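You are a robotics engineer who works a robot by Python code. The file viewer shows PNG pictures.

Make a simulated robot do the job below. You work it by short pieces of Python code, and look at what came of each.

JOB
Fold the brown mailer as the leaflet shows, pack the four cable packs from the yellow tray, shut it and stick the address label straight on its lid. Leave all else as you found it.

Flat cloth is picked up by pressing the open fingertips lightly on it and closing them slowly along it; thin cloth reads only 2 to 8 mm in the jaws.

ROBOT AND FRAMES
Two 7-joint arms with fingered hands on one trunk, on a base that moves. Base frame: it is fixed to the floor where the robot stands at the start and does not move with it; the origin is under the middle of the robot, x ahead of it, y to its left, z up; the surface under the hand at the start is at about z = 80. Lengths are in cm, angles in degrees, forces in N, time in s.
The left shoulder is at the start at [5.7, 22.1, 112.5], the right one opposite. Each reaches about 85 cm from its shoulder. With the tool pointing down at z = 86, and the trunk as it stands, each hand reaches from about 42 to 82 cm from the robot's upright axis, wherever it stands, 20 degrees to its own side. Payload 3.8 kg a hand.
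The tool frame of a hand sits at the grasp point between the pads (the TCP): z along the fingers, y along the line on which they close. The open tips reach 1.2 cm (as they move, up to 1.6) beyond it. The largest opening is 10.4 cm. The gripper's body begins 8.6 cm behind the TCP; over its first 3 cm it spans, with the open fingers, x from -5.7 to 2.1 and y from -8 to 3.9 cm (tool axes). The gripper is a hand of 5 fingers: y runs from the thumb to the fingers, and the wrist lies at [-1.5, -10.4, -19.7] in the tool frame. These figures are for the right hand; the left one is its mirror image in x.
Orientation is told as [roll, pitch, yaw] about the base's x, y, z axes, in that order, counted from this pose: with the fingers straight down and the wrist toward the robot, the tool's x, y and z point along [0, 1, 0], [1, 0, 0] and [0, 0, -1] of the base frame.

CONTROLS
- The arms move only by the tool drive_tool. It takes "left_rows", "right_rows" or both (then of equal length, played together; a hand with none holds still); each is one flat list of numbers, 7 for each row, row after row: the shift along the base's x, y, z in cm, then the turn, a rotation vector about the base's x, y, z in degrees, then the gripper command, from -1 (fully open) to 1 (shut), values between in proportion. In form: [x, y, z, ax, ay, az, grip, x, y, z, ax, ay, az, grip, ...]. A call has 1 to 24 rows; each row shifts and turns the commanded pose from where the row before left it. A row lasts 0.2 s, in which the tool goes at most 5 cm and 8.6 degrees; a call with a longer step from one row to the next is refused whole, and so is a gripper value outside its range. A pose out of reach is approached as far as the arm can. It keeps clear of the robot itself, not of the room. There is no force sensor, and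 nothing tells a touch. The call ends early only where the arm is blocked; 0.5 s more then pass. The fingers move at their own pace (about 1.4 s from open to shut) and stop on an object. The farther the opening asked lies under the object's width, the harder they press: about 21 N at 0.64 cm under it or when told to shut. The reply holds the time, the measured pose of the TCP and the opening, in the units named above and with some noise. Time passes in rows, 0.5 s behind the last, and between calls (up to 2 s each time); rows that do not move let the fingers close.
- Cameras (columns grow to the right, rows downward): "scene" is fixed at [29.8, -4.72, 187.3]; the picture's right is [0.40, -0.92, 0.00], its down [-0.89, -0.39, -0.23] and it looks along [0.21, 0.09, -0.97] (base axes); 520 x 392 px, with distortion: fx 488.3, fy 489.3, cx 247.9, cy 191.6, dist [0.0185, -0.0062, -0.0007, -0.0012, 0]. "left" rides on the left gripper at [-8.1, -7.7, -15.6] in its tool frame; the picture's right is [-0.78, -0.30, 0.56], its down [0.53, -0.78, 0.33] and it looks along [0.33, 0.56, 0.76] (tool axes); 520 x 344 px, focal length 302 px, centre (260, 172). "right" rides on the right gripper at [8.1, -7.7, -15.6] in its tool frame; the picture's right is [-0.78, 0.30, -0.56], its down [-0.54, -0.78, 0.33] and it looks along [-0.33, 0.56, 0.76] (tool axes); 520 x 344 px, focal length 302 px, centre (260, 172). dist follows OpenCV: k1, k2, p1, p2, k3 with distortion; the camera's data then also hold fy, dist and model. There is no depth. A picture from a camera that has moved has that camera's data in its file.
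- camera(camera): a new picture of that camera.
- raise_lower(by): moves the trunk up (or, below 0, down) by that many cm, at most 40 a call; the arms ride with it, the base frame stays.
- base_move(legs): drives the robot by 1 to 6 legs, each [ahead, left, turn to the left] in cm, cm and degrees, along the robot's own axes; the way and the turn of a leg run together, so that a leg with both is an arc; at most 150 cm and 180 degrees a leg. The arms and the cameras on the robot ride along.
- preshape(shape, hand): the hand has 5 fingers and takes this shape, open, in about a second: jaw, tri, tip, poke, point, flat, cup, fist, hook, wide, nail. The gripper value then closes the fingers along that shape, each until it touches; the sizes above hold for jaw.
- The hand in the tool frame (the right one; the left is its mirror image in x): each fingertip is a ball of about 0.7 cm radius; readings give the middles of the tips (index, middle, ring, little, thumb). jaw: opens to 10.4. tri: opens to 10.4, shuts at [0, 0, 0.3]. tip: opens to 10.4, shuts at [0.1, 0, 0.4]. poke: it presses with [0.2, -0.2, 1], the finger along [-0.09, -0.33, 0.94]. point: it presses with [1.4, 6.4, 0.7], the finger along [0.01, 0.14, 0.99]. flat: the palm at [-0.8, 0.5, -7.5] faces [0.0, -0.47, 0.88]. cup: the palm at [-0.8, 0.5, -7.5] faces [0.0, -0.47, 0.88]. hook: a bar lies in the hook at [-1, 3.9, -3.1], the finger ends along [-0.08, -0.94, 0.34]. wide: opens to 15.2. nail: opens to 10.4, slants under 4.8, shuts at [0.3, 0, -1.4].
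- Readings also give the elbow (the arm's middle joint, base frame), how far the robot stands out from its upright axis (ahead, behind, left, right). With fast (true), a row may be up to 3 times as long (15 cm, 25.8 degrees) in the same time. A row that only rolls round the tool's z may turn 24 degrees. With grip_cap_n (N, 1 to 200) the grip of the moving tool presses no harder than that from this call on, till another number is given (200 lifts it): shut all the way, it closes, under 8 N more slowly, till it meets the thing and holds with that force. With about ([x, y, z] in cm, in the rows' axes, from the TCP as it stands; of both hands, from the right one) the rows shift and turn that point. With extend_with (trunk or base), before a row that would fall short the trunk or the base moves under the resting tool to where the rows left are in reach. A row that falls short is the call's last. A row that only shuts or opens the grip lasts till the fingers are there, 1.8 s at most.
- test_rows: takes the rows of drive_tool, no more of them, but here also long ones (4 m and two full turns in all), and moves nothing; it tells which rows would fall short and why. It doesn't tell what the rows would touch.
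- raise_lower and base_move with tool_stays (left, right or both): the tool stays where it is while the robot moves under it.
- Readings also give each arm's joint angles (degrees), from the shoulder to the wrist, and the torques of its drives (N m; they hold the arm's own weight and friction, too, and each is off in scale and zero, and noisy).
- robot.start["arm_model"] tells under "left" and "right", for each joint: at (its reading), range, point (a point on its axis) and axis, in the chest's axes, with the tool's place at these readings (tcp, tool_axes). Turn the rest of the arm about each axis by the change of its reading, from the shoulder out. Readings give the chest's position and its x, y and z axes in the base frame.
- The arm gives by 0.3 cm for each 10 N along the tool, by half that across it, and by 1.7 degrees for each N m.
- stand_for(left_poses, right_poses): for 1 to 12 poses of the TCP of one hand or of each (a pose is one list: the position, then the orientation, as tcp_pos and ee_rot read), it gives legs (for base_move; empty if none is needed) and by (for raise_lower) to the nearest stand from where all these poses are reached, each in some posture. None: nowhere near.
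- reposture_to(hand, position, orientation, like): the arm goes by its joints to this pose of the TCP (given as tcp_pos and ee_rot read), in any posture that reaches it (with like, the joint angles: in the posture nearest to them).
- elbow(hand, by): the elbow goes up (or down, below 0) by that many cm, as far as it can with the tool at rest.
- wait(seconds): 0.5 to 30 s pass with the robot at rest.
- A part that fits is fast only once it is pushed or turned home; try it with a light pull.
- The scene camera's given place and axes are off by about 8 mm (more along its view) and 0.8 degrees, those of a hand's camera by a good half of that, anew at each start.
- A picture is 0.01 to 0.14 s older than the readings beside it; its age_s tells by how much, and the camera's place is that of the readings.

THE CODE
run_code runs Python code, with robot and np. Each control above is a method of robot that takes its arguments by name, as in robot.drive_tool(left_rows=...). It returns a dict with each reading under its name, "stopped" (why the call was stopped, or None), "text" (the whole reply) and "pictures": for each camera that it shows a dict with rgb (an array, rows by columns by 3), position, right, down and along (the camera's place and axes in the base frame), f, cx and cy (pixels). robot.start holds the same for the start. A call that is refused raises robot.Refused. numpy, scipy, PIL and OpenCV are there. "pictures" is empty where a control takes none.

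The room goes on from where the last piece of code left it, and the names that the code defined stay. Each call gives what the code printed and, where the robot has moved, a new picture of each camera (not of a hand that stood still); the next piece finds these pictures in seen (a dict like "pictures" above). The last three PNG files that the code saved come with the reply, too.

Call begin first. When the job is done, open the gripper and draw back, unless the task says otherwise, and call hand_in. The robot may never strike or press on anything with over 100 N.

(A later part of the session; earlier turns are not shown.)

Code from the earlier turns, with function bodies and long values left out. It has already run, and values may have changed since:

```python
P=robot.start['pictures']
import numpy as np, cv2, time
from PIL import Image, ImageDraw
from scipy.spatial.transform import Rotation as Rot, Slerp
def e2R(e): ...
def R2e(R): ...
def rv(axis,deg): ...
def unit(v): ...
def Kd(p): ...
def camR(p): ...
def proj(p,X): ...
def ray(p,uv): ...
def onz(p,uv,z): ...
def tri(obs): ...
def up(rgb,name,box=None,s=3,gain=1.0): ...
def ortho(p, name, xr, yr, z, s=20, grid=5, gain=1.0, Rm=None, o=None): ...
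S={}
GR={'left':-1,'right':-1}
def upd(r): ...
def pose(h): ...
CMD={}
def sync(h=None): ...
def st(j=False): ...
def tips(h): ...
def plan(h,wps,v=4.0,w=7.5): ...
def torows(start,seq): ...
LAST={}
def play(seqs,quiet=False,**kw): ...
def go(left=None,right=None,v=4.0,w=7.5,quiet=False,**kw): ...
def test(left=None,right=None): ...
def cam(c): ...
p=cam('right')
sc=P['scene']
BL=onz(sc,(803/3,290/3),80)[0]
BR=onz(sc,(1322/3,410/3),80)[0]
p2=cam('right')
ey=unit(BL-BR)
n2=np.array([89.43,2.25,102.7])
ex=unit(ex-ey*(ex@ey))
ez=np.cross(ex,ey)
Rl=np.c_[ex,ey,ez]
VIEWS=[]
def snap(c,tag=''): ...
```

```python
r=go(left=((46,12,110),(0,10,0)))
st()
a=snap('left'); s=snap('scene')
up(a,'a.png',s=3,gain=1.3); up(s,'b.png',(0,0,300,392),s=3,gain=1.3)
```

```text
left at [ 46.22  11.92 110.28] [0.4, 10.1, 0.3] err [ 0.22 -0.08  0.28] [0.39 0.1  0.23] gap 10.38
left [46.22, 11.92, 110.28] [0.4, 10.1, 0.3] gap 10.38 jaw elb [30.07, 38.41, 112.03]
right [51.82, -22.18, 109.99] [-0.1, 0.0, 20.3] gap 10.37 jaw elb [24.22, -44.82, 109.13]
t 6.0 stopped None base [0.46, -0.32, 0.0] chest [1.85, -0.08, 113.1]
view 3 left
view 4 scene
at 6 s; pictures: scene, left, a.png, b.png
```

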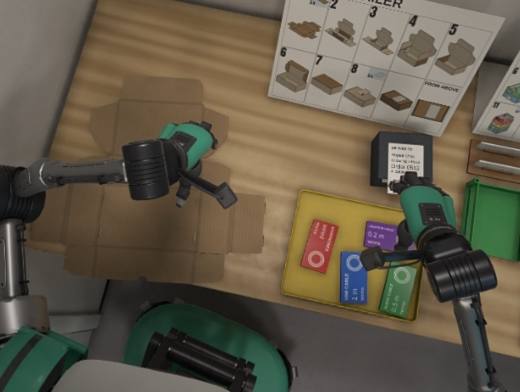

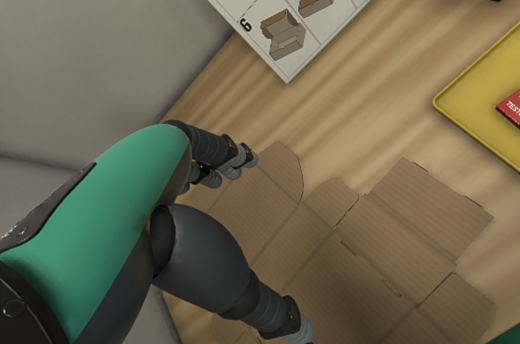

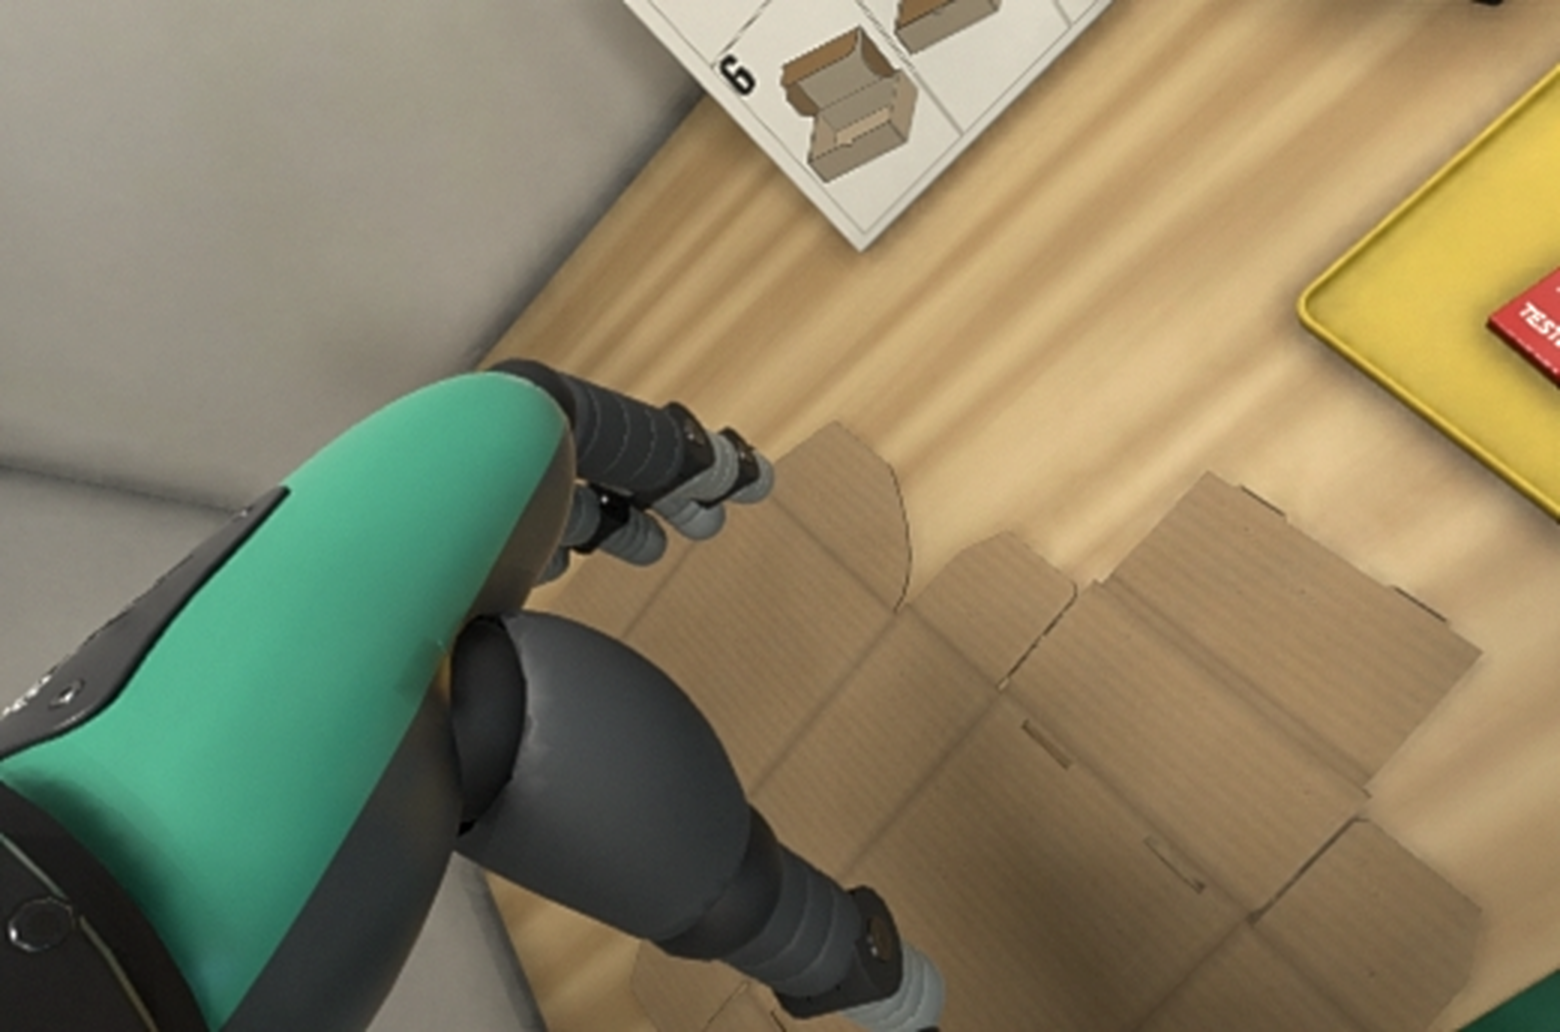

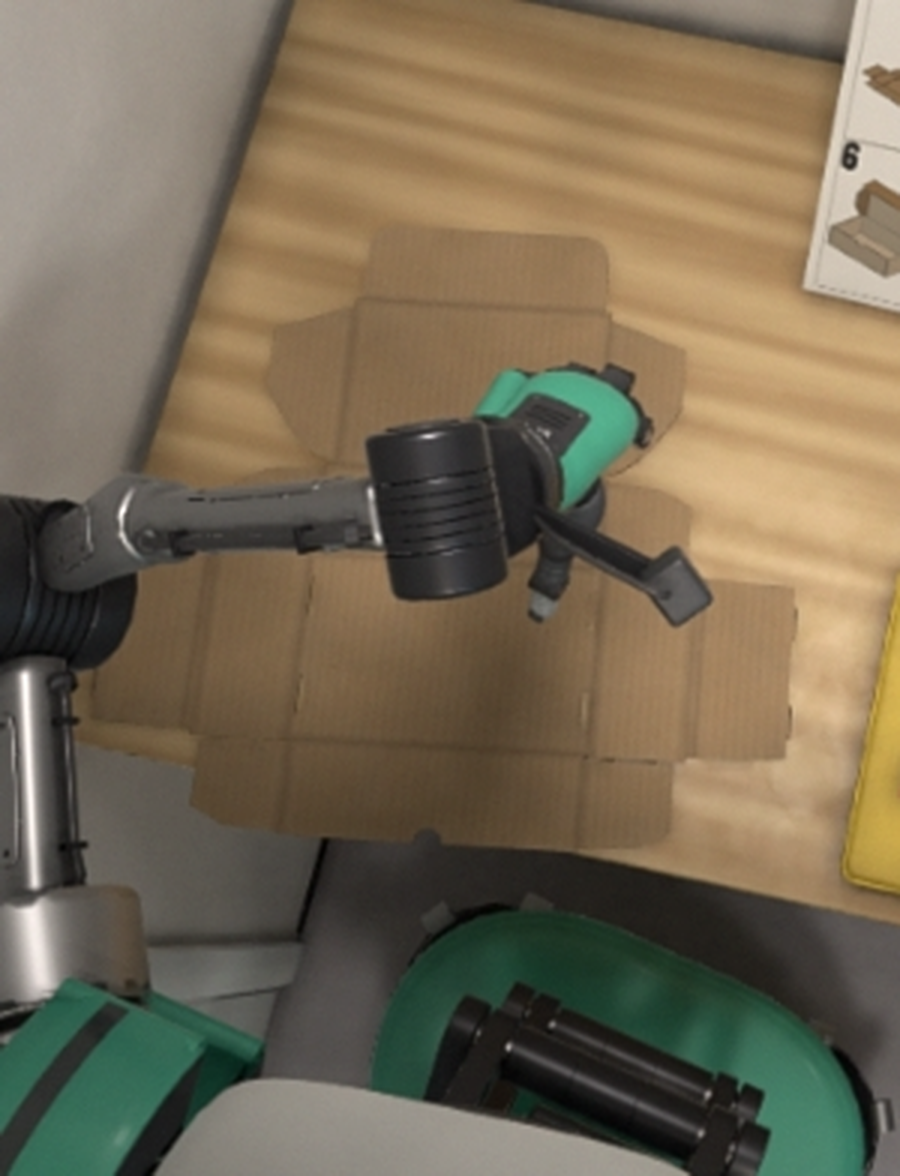

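```python
def az(p,uvs):
    r=ray(p,uvs); return p['position'][:2], r[:,:2]/np.linalg.norm(r[:,:2],axis=1)[:,None]
o1,d1=az(VIEWS[1],[(0,122),(95,160)]); o2,d2=az(VIEWS[3],[(0,155),(80,170)])
print(o1,d1,np.degrees(np.arctan2(d1[:,1],d1[:,0])),o2,d2,np.degrees(np.arctan2(d2[:,1],d2[:,0])))
print('left edge',onz(s,[(297/3,0),(140/3,470/3)],80)); print('back edge',onz(s,[(540/3,5/3),(840/3,62/3)],80)); print('front edge',onz(s,[(85/3,745/3),(590/3,857/3),(519,1072/3)],80))
up(VIEWS[1],'a.png',s=3,gain=1.4)
```

```text
[41.71 16.15] [[0.72 0.7 ]
 [0.71 0.7 ]] [44.3  44.67] [41.42  3.75] [[0.63 0.78]
 [0.63 0.78]] [51.04 50.98]
left edge [[82.89 58.48 80.  ]
 [42.18 50.82 80.  ]]
back edge [[90.52 39.98 80.  ]
 [95.6  15.28 80.  ]]
front edge [[ 22.19  44.33  80.  ]
 [ 29.52   7.21  80.  ]
 [ 43.07 -60.52  80.  ]]
at 6 s; pictures: a.png
```

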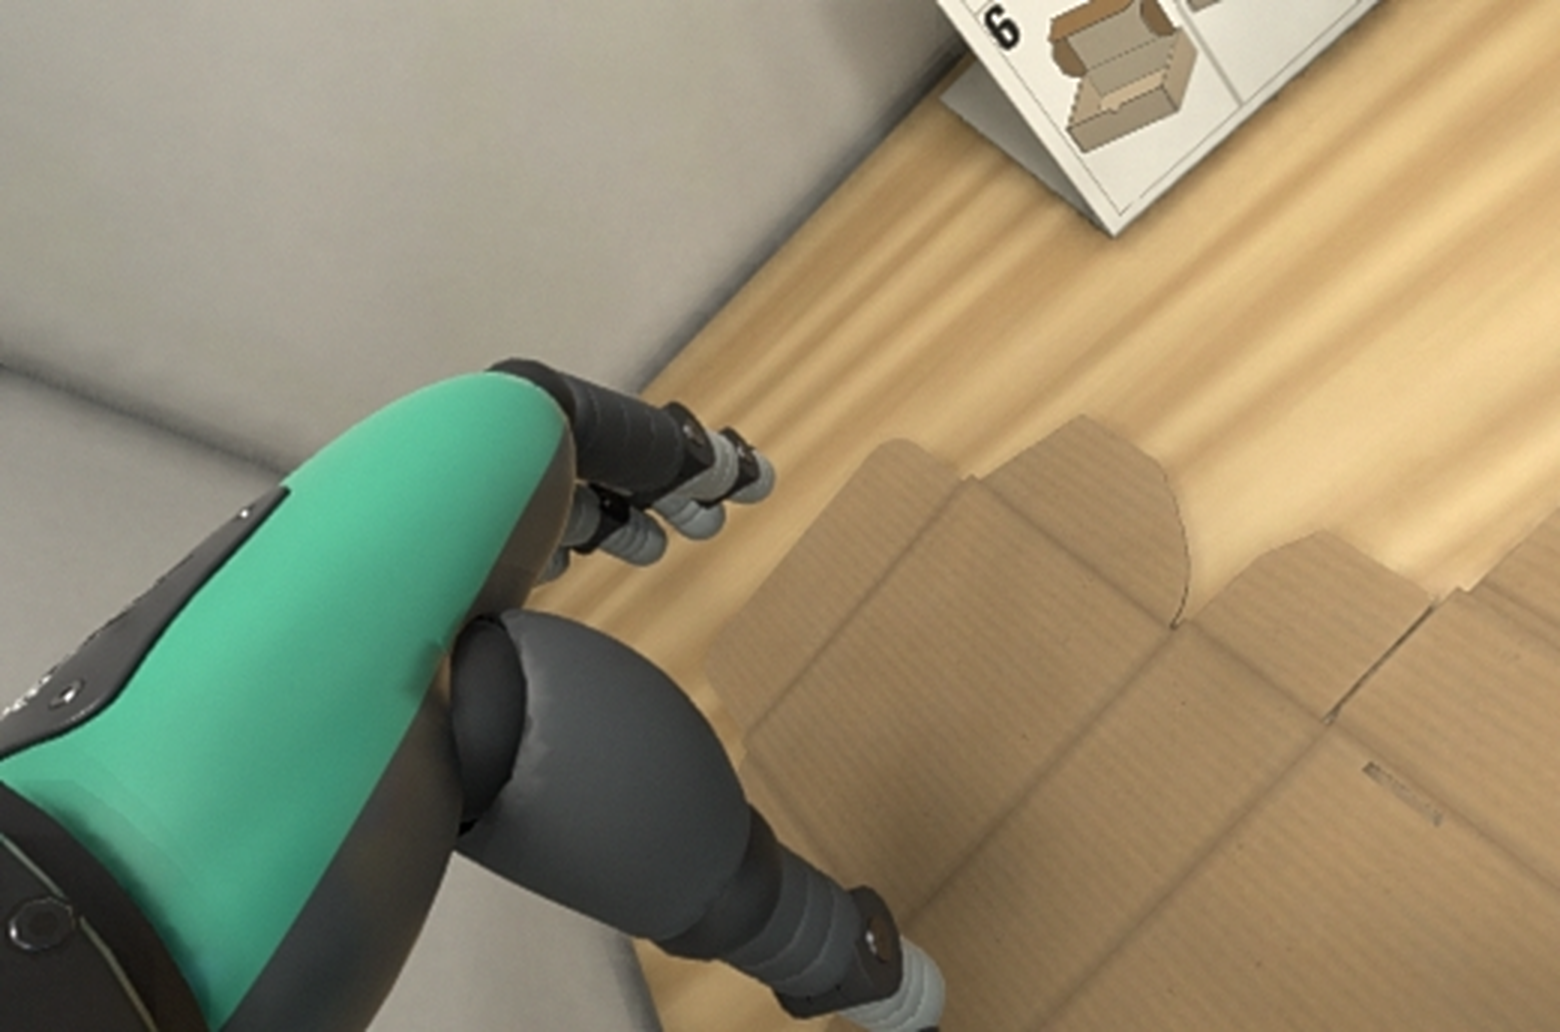

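```python
test(right=((45,-35,115),(0,-15,-30)))
r=go(right=((45,-35,115),(0,-15,-30)))
a=snap('right'); up(a,'a.png',s=2,gain=1.3)
test(right=((25,-55,115),(0,-15,-90)))
test(right=((15,-55,115),(0,-10,-120)))
st(1)
```

```text
every row is in reach
right fingertips at the last pose, as now bent (base frame): [[50.1, -37.3, 116.3], [49.4, -38.9, 116.3], [48.5, -40.3, 116.7], [47.1, -41.3, 118.4], [40.0, -32.2, 113.4]]
right at [ 44.79 -35.3  115.01] [0.2, -14.7, -29.9] err [-0.21 -0.3   0.01] [0.32 0.16 0.15] gap 10.37
view 5 right
every row is in reach
right fingertips at the last pose, as now bent (base frame): [[25.5, -60.7, 116.3], [23.8, -60.9, 116.2], [22.1, -60.8, 116.6], [20.6, -60.1, 118.4], [24.9, -49.4, 113.4]]
right hand would fall short: row 1 (row 1: joint 6 at its end (1 is at the shoulder); short by 29.2 cm and 73.0 degrees; another posture of the arm reaches the last pose; with extend_with the robot looks for a place from which the rows are in reach)
right fingertips at the last pose, as now bent (base frame): [[12.6, -60.4, 115.8], [11.0, -59.6, 115.7], [9.6, -58.7, 116.1], [8.6, -57.5, 118.0], [17.8, -50.0, 113.9]]
left [46.14, 11.97, 110.28] [0.1, 10.1, 0.0] gap 10.38 jaw elb [30.34, 38.15, 111.9]
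   q [94.0, 38.2, -49.8, 112.3, 71.9, -115.5, 61.0] tq [12.73, -0.14, 6.81, -0.22, -0.59, 0.48, -0.19]
right [44.79, -35.3, 115.01] [0.2, -14.7, -29.9] gap 10.37 jaw elb [14.59, -50.04, 112.04]
   q [80.4, 75.8, -30.3, 128.6, 58.7, -108.8, 61.1] tq [9.42, 1.71, 6.13, -0.43, -0.67, 0.36, 0.12]
t 7.8 stopped None base [0.46, -0.31, 0.0] chest [1.81, -0.04, 113.11]
at 8 s; pictures: scene, right, a.png
```

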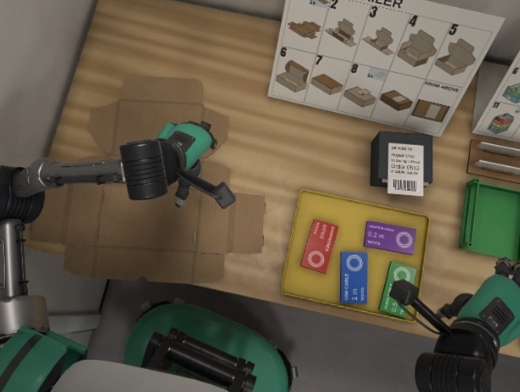

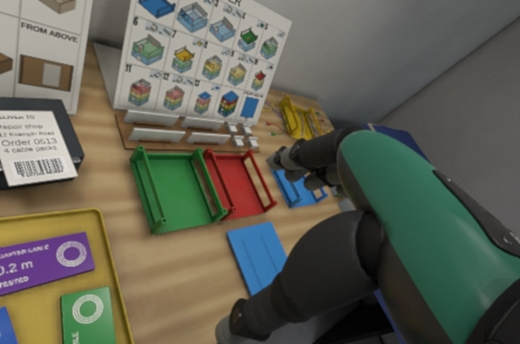

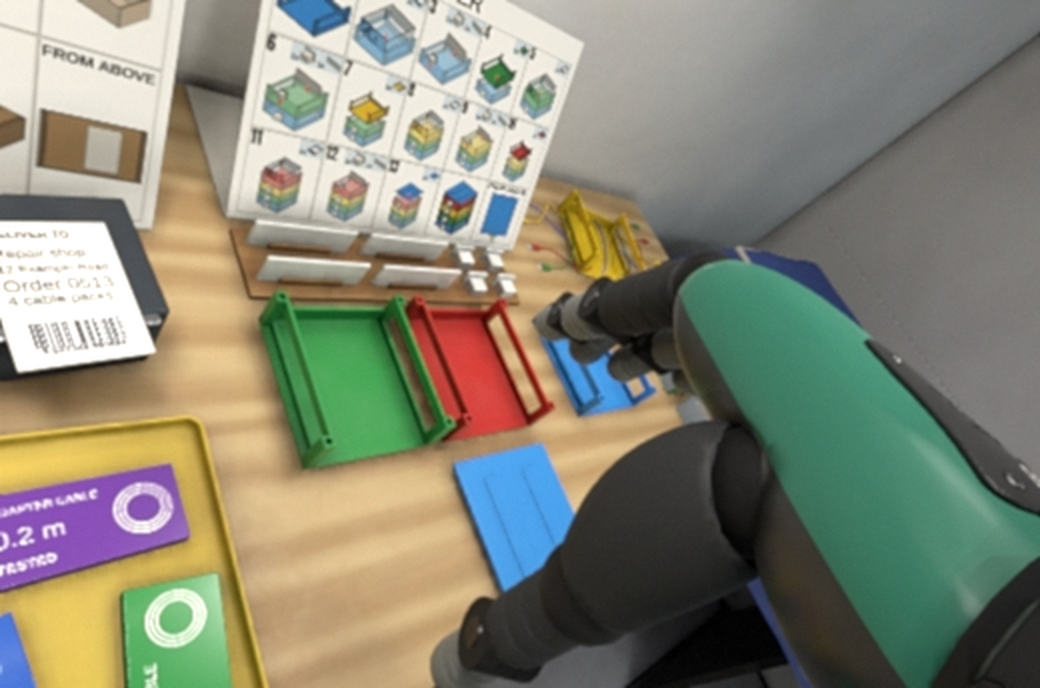

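```python
r=go(right=((22,-68,118),(0,-25,-90)))
a=snap('right'); up(a,'a.png',s=2,gain=1.3)
test(right=((0,-75,118),(0,-25,-125)))
st(1)
```

```text
right at [ 21.71 -68.17 118.14] [-0.2, -24.8, -89.7] err [-0.29 -0.17  0.14] [0.2  0.18 0.22] gap 10.38
view 6 right
every row is in reach
right fingertips at the last pose, as now bent (base frame): [[-2.7, -79.8, 120.2], [-4.1, -79.0, 120.2], [-5.4, -77.8, 120.6], [-6.1, -76.2, 122.2], [2.9, -70.7, 115.4]]
left [46.18, 11.99, 110.25] [0.1, 10.1, 0.0] gap 10.38 jaw elb [29.78, 38.29, 112.43]
   q [93.3, 38.5, -50.1, 112.5, 71.5, -114.9, 60.9] tq [13.03, -0.2, 6.95, -0.42, -0.53, 0.45, -0.23]
right [21.71, -68.17, 118.14] [-0.2, -24.8, -89.7] gap 10.38 jaw elb [-10.06, -45.93, 119.83]
   q [82.9, 129.7, -48.2, 118.2, 51.8, -96.1, 70.9] tq [-0.81, 3.24, 7.76, -0.54, -0.9, 0.22, 0.2]
t 10.6 stopped None base [0.46, -0.31, 0.0] chest [1.7, -0.02, 113.44]
at 11 s; pictures: scene, right, a.png
```

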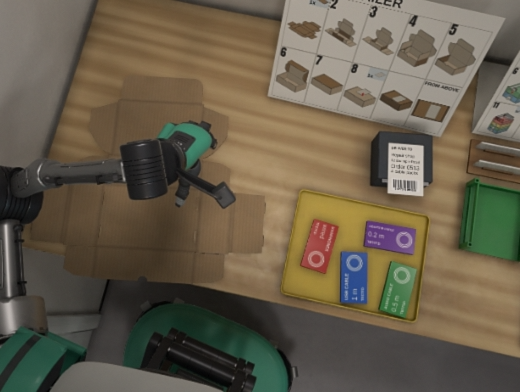

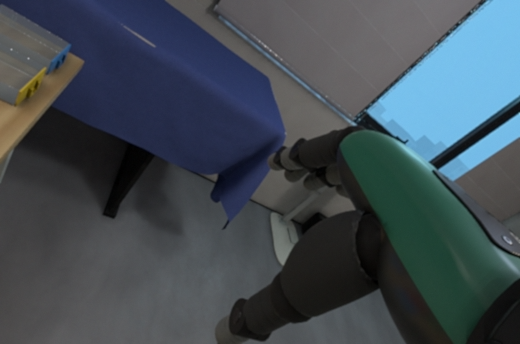

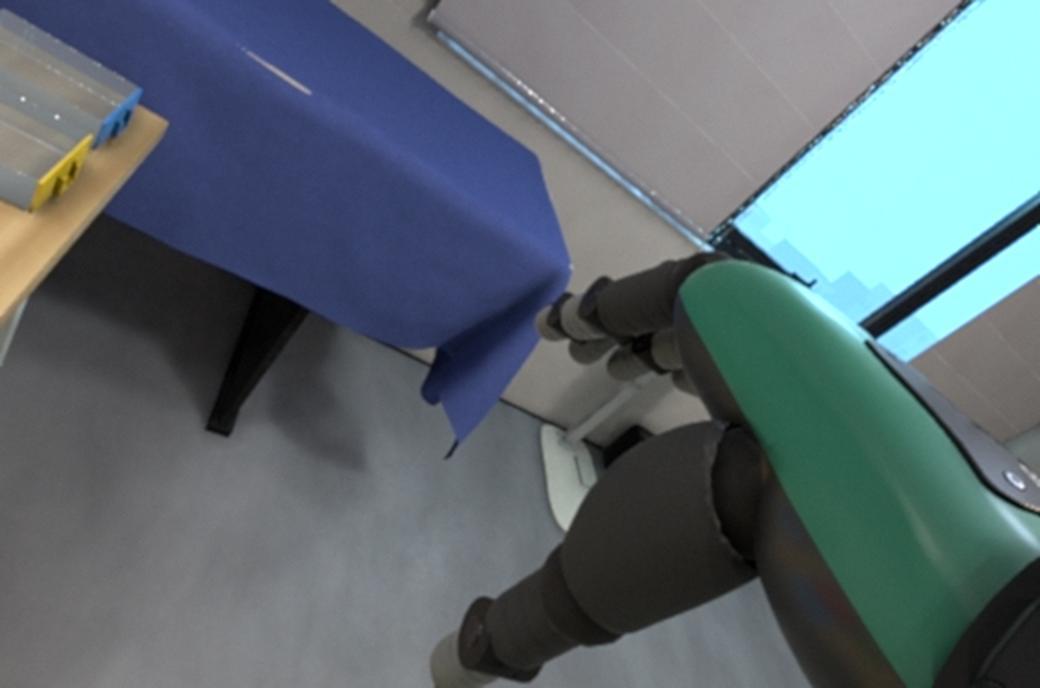

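```python
r=go(right=((0,-75,118),(0,-25,-125)))
a=snap('right'); up(a,'a.png',s=2,gain=1.3)
print(onz(a,[(10,340),(100,340),(200,340),(100,200),(250,200)],0))
r=go(right=[((22,-68,118),(0,-25,-90)),((48,-38,115),(0,-15,-25)),((52,-22,110),(0,0,20))])
st(1)
```

```text
right at [ -0.12 -75.16 118.33] [0.1, -24.8, -125.2] err [-0.12 -0.16  0.33] [ 0.11 -0.19 -0.16] gap 10.38
view 7 right
[[ -11.5  -107.72    0.  ]
 [ -37.88  -99.96    0.  ]
 [ -79.61  -87.69    0.  ]
 [ -48.03 -165.1     0.  ]
 [-162.8  -170.99    0.  ]]
right at [ 51.84 -22.13 109.96] [0.1, 0.0, 20.0] err [-0.16 -0.13 -0.04] [0.09 0.03 0.  ] gap 10.38
left [46.14, 11.96, 110.28] [0.1, 10.1, 0.0] gap 10.38 jaw elb [30.21, 38.22, 112.0]
   q [93.7, 38.3, -49.9, 112.4, 71.7, -115.3, 61.0] tq [12.3, 0.27, 6.96, -0.3, -0.55, 0.51, -0.18]
right [51.84, -22.13, 109.96] [0.1, 0.0, 20.0] gap 10.38 jaw elb [23.26, -45.37, 110.33]
   q [85.0, 56.8, -42.4, 109.0, 76.5, -92.7, 24.0] tq [13.2, 1.01, 7.65, 1.79, -0.03, 0.72, 0.13]
t 17.7 stopped None base [0.46, -0.31, 0.0] chest [1.74, -0.0, 113.23]
at 18 s; pictures: scene, right, a.png
```

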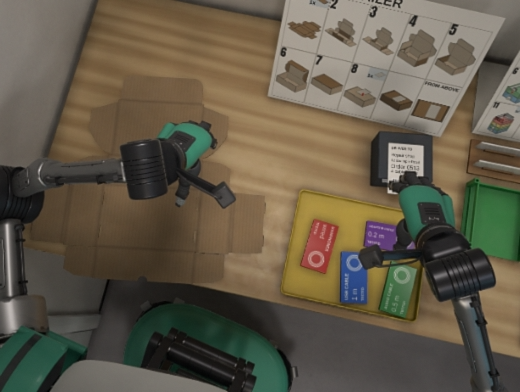

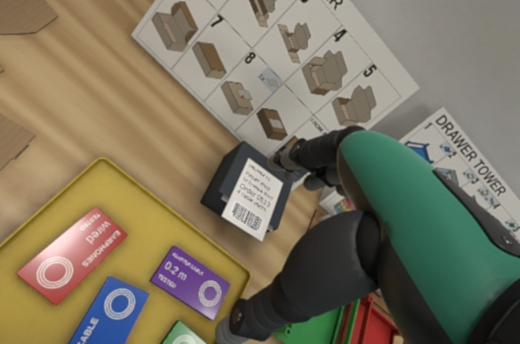

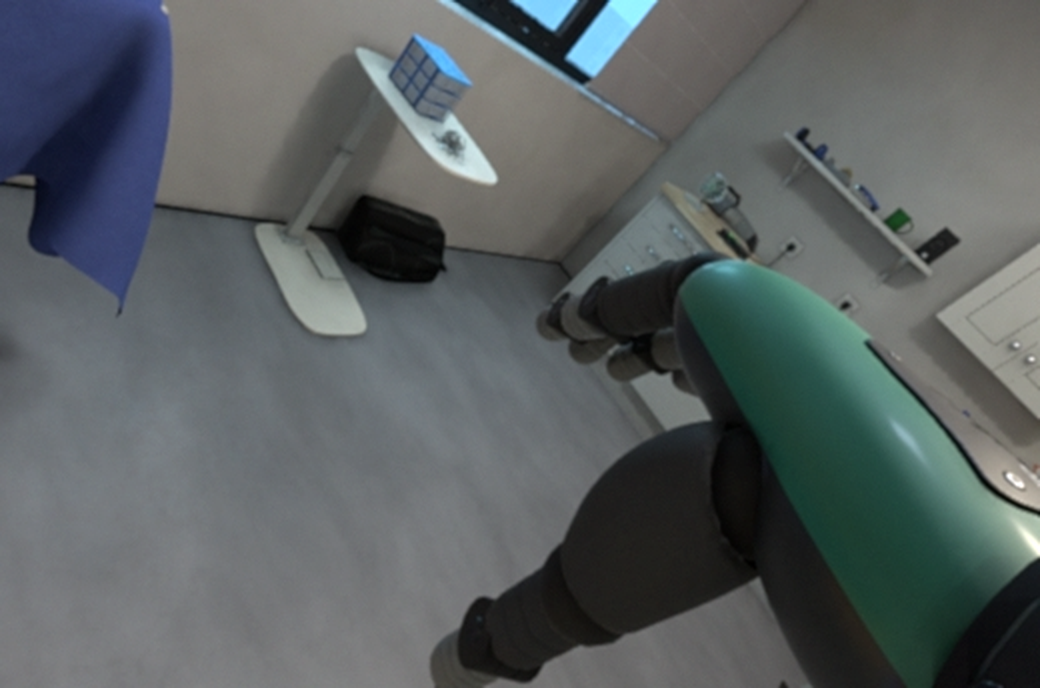

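```python
r=upd(robot.base_move(legs=[[-15,-15,0],[0,0,20]])); sync(); st(1); print(S['stands out'])
U=np.array([np.cos(np.radians(11.2)),np.sin(np.radians(11.2)),0]); N=np.array([-U[1],U[0],0])
print('elbow n',np.array(S['left_elbow'])@N)
s=snap('scene'); a=snap('left'); b=snap('right')
```

```text
left [24.65, 12.23, 110.3] [0.3, 10.0, 19.5] gap 10.38 jaw elb [0.31, 32.02, 112.13]
   q [93.7, 38.3, -49.9, 112.4, 71.7, -115.2, 61.0] tq [13.22, -0.4, 6.65, -0.53, -0.6, 0.36, -0.24]
right [41.25, -18.13, 109.97] [0.0, -0.1, 39.4] gap 10.38 jaw elb [22.03, -49.51, 110.43]
   q [85.0, 56.9, -42.4, 109.1, 76.5, -92.7, 24.1] tq [13.14, 1.36, 7.83, 1.72, -0.03, 0.75, 0.16]
t 20.7 stopped None base [-15.04, -14.6, 19.5] chest [-13.21, -13.93, 113.21]
[59.7, 36.2, 46.0, 53.4]
elbow n 31.349971425402924
view 8 scene
view 9 left
view 10 right
at 21 s; pictures: scene, right, left
```

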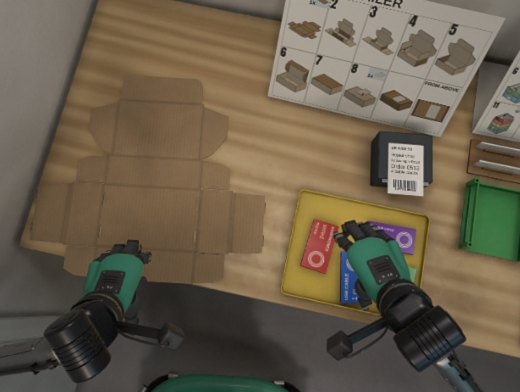

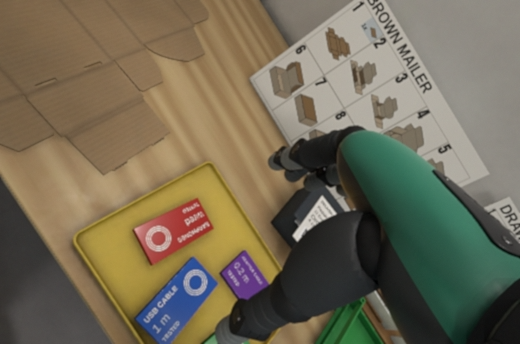

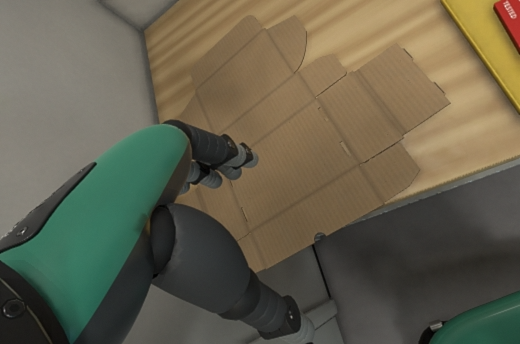

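```python
def elbn(): return round(float(np.array(S['left_elbow'])@N),1)
Ls=[((36,20,98),(0,5,25)),((42,24,97),(0,10,10)),((45,22,100),(0,10,40)),((40,16,92),(0,-5,10)),((34,14,92),(0,0,45)),((50,26,95),(0,15,20))]
for x in Ls:
    go(left=x); robot.wait(seconds=0.5); upd(robot.wait(seconds=0.5)); snap('left'); print('elb',elbn())
go(left=((30,14,105),(0,0,20)))
ims=[VIEWS[i]['rgb'] for i in range(11,17)]
Image.fromarray(np.vstack([np.hstack(ims[:3]),np.hstack(ims[3:])])).save('a.png')
```

```text
left at [35.9  20.14 97.78] [0.1, 5.2, 24.6] err [-0.1   0.14 -0.22] [ 0.01  0.22 -0.41] gap 10.38
view 11 left
elb 31.8
left at [41.99 24.1  96.91] [-0.3, 9.9, 10.0] err [-0.01  0.1  -0.09] [-0.27 -0.15  0.05] gap 10.38
view 12 left
elb 28.1
left at [44.96 21.94 99.99] [-0.4, 9.8, 39.9] err [-0.04 -0.06 -0.01] [-0.17 -0.41 -0.03] gap 10.38
view 13 left
elb 22.7
left at [39.95 16.06 92.2 ] [0.0, -5.1, 9.9] err [-0.05  0.06  0.2 ] [ 0.02 -0.1  -0.1 ] gap 10.38
view 14 left
elb 31.3
left at [33.75 13.97 92.02] [-0.6, 0.0, 45.1] err [-0.25 -0.03  0.02] [-0.42 -0.42  0.1 ] gap 10.38
view 15 left
elb 28.9
left at [48.71 25.1  94.58] [-0.2, 13.7, 22.0] err [-1.29 -0.9  -0.42] [ 0.28 -1.28  2.05] gap 10.38
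view 16 left
elb 13.6
left at [ 28.55  13.03 104.79] [-0.6, -1.3, 22.1] err [-1.45 -0.97 -0.21] [-0.09 -1.43  2.09] gap 10.38
at 39 s; pictures: scene, left, a.png
```

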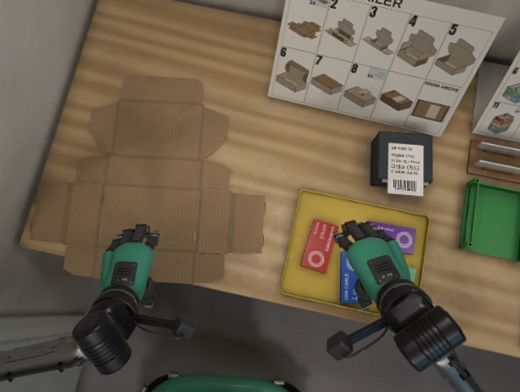

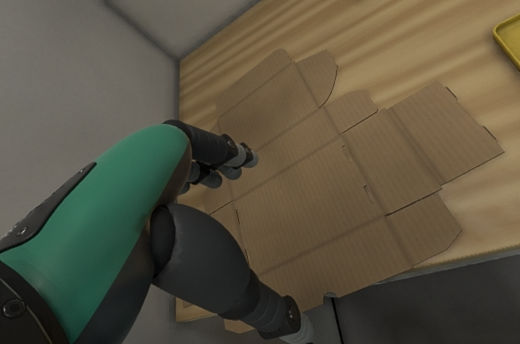

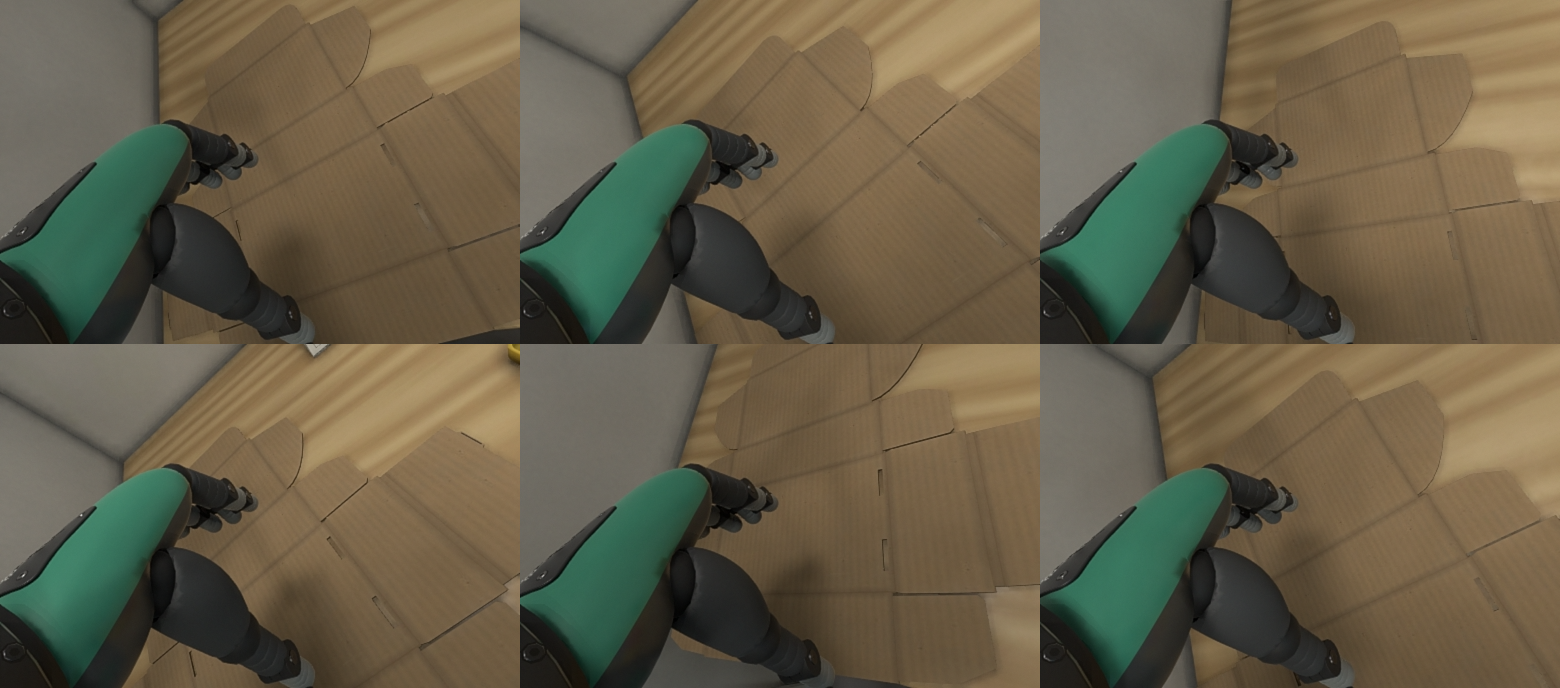

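```python
STD=('time','left_','right_','trunk travel','robot x','stands out','chest ','left joints allow','right joints allow')
def extra(r): return [l for l in r['text'].split('\n') if l and not l.startswith(STD)]
def play(seqs,quiet=False,**kw):
    n=max(len(s) for s in seqs.values())
    for h in seqs: seqs[h]=seqs[h]+[seqs[h][-1]]*(n-len(seqs[h]))
    LAST['ok']=True
    for i in range(0,n,24):
        a={h+'_rows':torows(CMD[h],s[i:i+24]) for h,s in seqs.items()}
        r=upd(robot.drive_tool(**a,**kw)); LAST['r']=r
        for h,s in seqs.items():
            e=s[i:i+24][-1]; CMD[h]=(e[0],e[1]); GR[h]=e[2]
        ex=extra(r)
        if ex: print('NOTE',ex)
        if r['stopped'] or any('short' in l for l in ex):
            print('STOPPED',r['stopped']); LAST['ok']=False
            for h in seqs: print(h,'err',pose(h)[0]-CMD[h][0]); sync(h)
            break
    if not quiet:
        for h in seqs:
            p,R=pose(h); print(h,'at',p,S[h+'_ee_rot'],'err',p-CMD[h][0],np.degrees(Rot.from_matrix(R@CMD[h][1].T).as_rotvec()),'gap',S[h+'_finger_gap'],'elbn %.1f'%elbn() if h=='left' else '')
    return r
sync()
go(left=((22,20,108),(0,0,20)))
Rs=[((45,0,100),(0,5,60)),((42,5,95),(0,5,80)),((48,-6,98),(0,10,40)),((45,-12,100),(0,0,50)),((50,6,94),(0,5,65)),((48,-20,102),(0,0,20))]
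i0=len(VIEWS)
for x in Rs:
    go(right=x); upd(robot.wait(seconds=0.7)); snap('right')
ims=[VIEWS[i]['rgb'] for i in range(i0,i0+6)]
Image.fromarray(np.vstack([np.hstack(ims[:3]),np.hstack(ims[3:])])).save('a.png')
```

```text
left at [ 21.78  19.83 107.99] [0.1, -0.3, 19.8] err [-0.22 -0.17 -0.01] [ 0.2  -0.25 -0.2 ] gap 10.38 elbn 38.1
right at [ 45.1   -0.02 100.1 ] [0.1, 5.0, 59.6] err [ 0.1  -0.02  0.1 ] [ 0.05  0.09 -0.41] gap 10.38 
view 17 right
right at [42.23  5.06 94.93] [0.1, 5.2, 80.0] err [ 0.23  0.06 -0.07] [-0.18  0.13 -0.01] gap 10.38 
view 18 right
right at [47.95 -6.03 98.2 ] [0.3, 10.0, 40.0] err [-0.05 -0.03  0.2 ] [ 0.23  0.19 -0.05] gap 10.38 
view 19 right
right at [ 45.13 -12.02 100.02] [0.0, -0.4, 49.7] err [ 0.13 -0.02  0.02] [ 0.31 -0.26 -0.3 ] gap 10.38 
view 20 right
right at [50.3   5.8  94.27] [0.0, 5.0, 65.2] err [ 0.3  -0.2   0.27] [-0.   0.   0.2] gap 10.38 
view 21 right
right at [ 47.87 -19.71 102.22] [0.1, -0.1, 20.2] err [-0.13  0.29  0.22] [ 0.13 -0.06  0.2 ] gap 10.38 
view 22 right
at 53 s; pictures: scene, right, left, a.png
```

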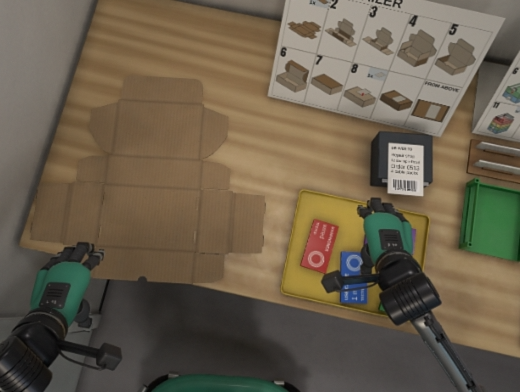

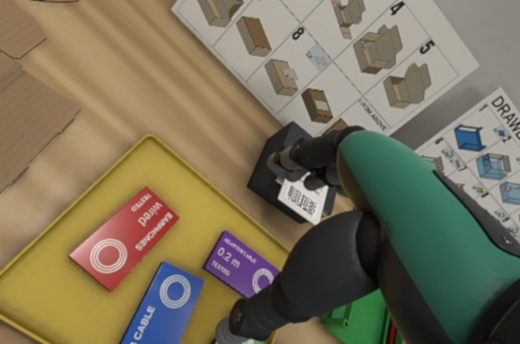

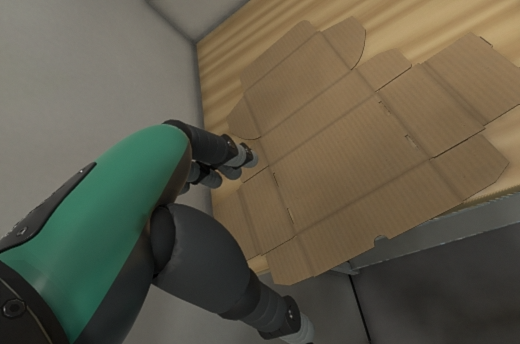

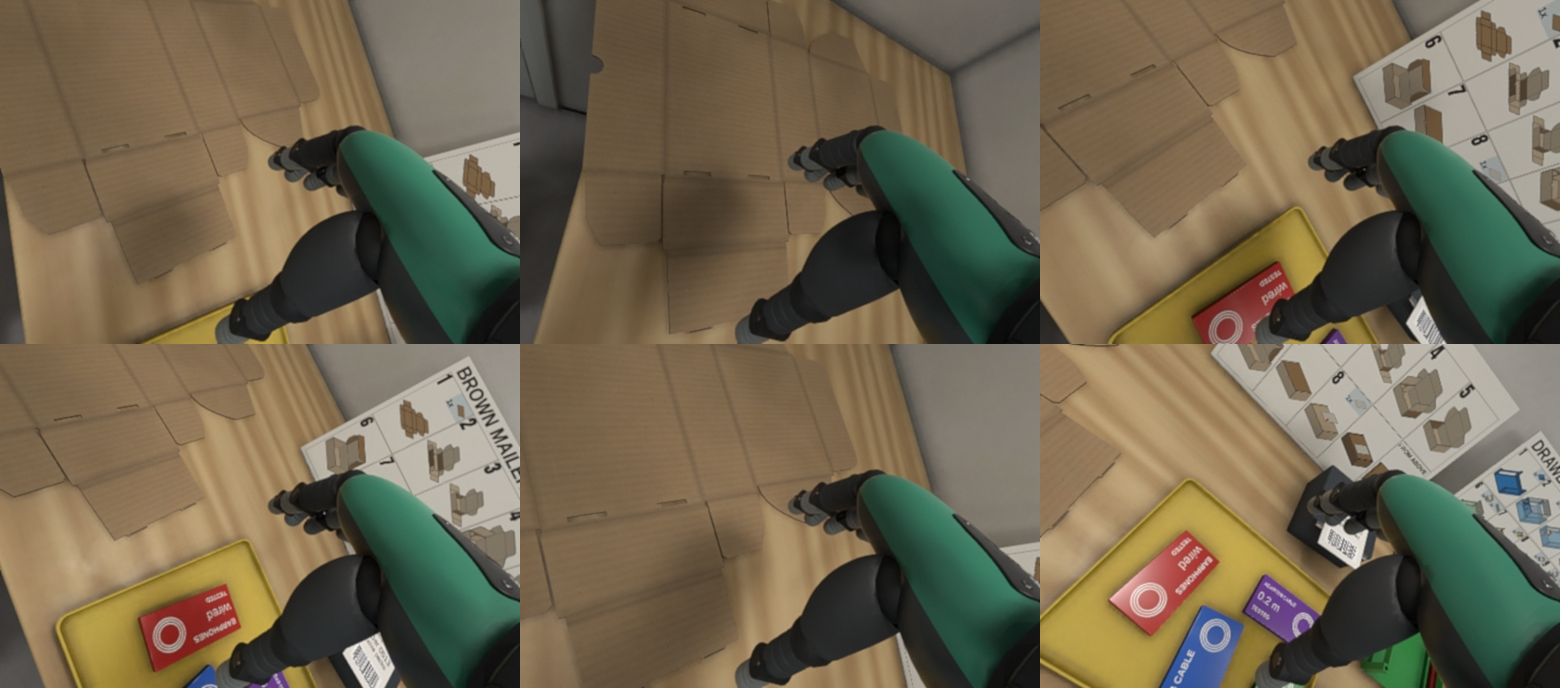

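```python
snap('left'); snap('scene')
go(left=((27,10,108),(0,0,20)))
def Rz(a): return rv([0,0,1],a)
RB=Rz(18.5); OB=np.array([39.0,22.0,0])
ortho(VIEWS[24],'a.png',(-16,36),(-28,28),80.2,s=26,grid=5,gain=1.5,Rm=RB,o=OB)
ortho(VIEWS[23],'b.png',(-16,36),(-28,28),80.2,s=26,grid=5,gain=1.5,Rm=RB,o=OB)
ortho(VIEWS[18],'c.png',(-16,36),(-28,28),80.2,s=26,grid=5,gain=1.5,Rm=RB,o=OB)
```

```text
view 23 left
view 24 scene
left at [ 26.52   9.97 107.75] [0.1, 0.2, 19.9] err [-0.48 -0.03 -0.25] [ 0.03  0.22 -0.1 ] gap 10.38 elbn 32.1
at 54 s; pictures: scene, left, a.png, b.png, c.png
```

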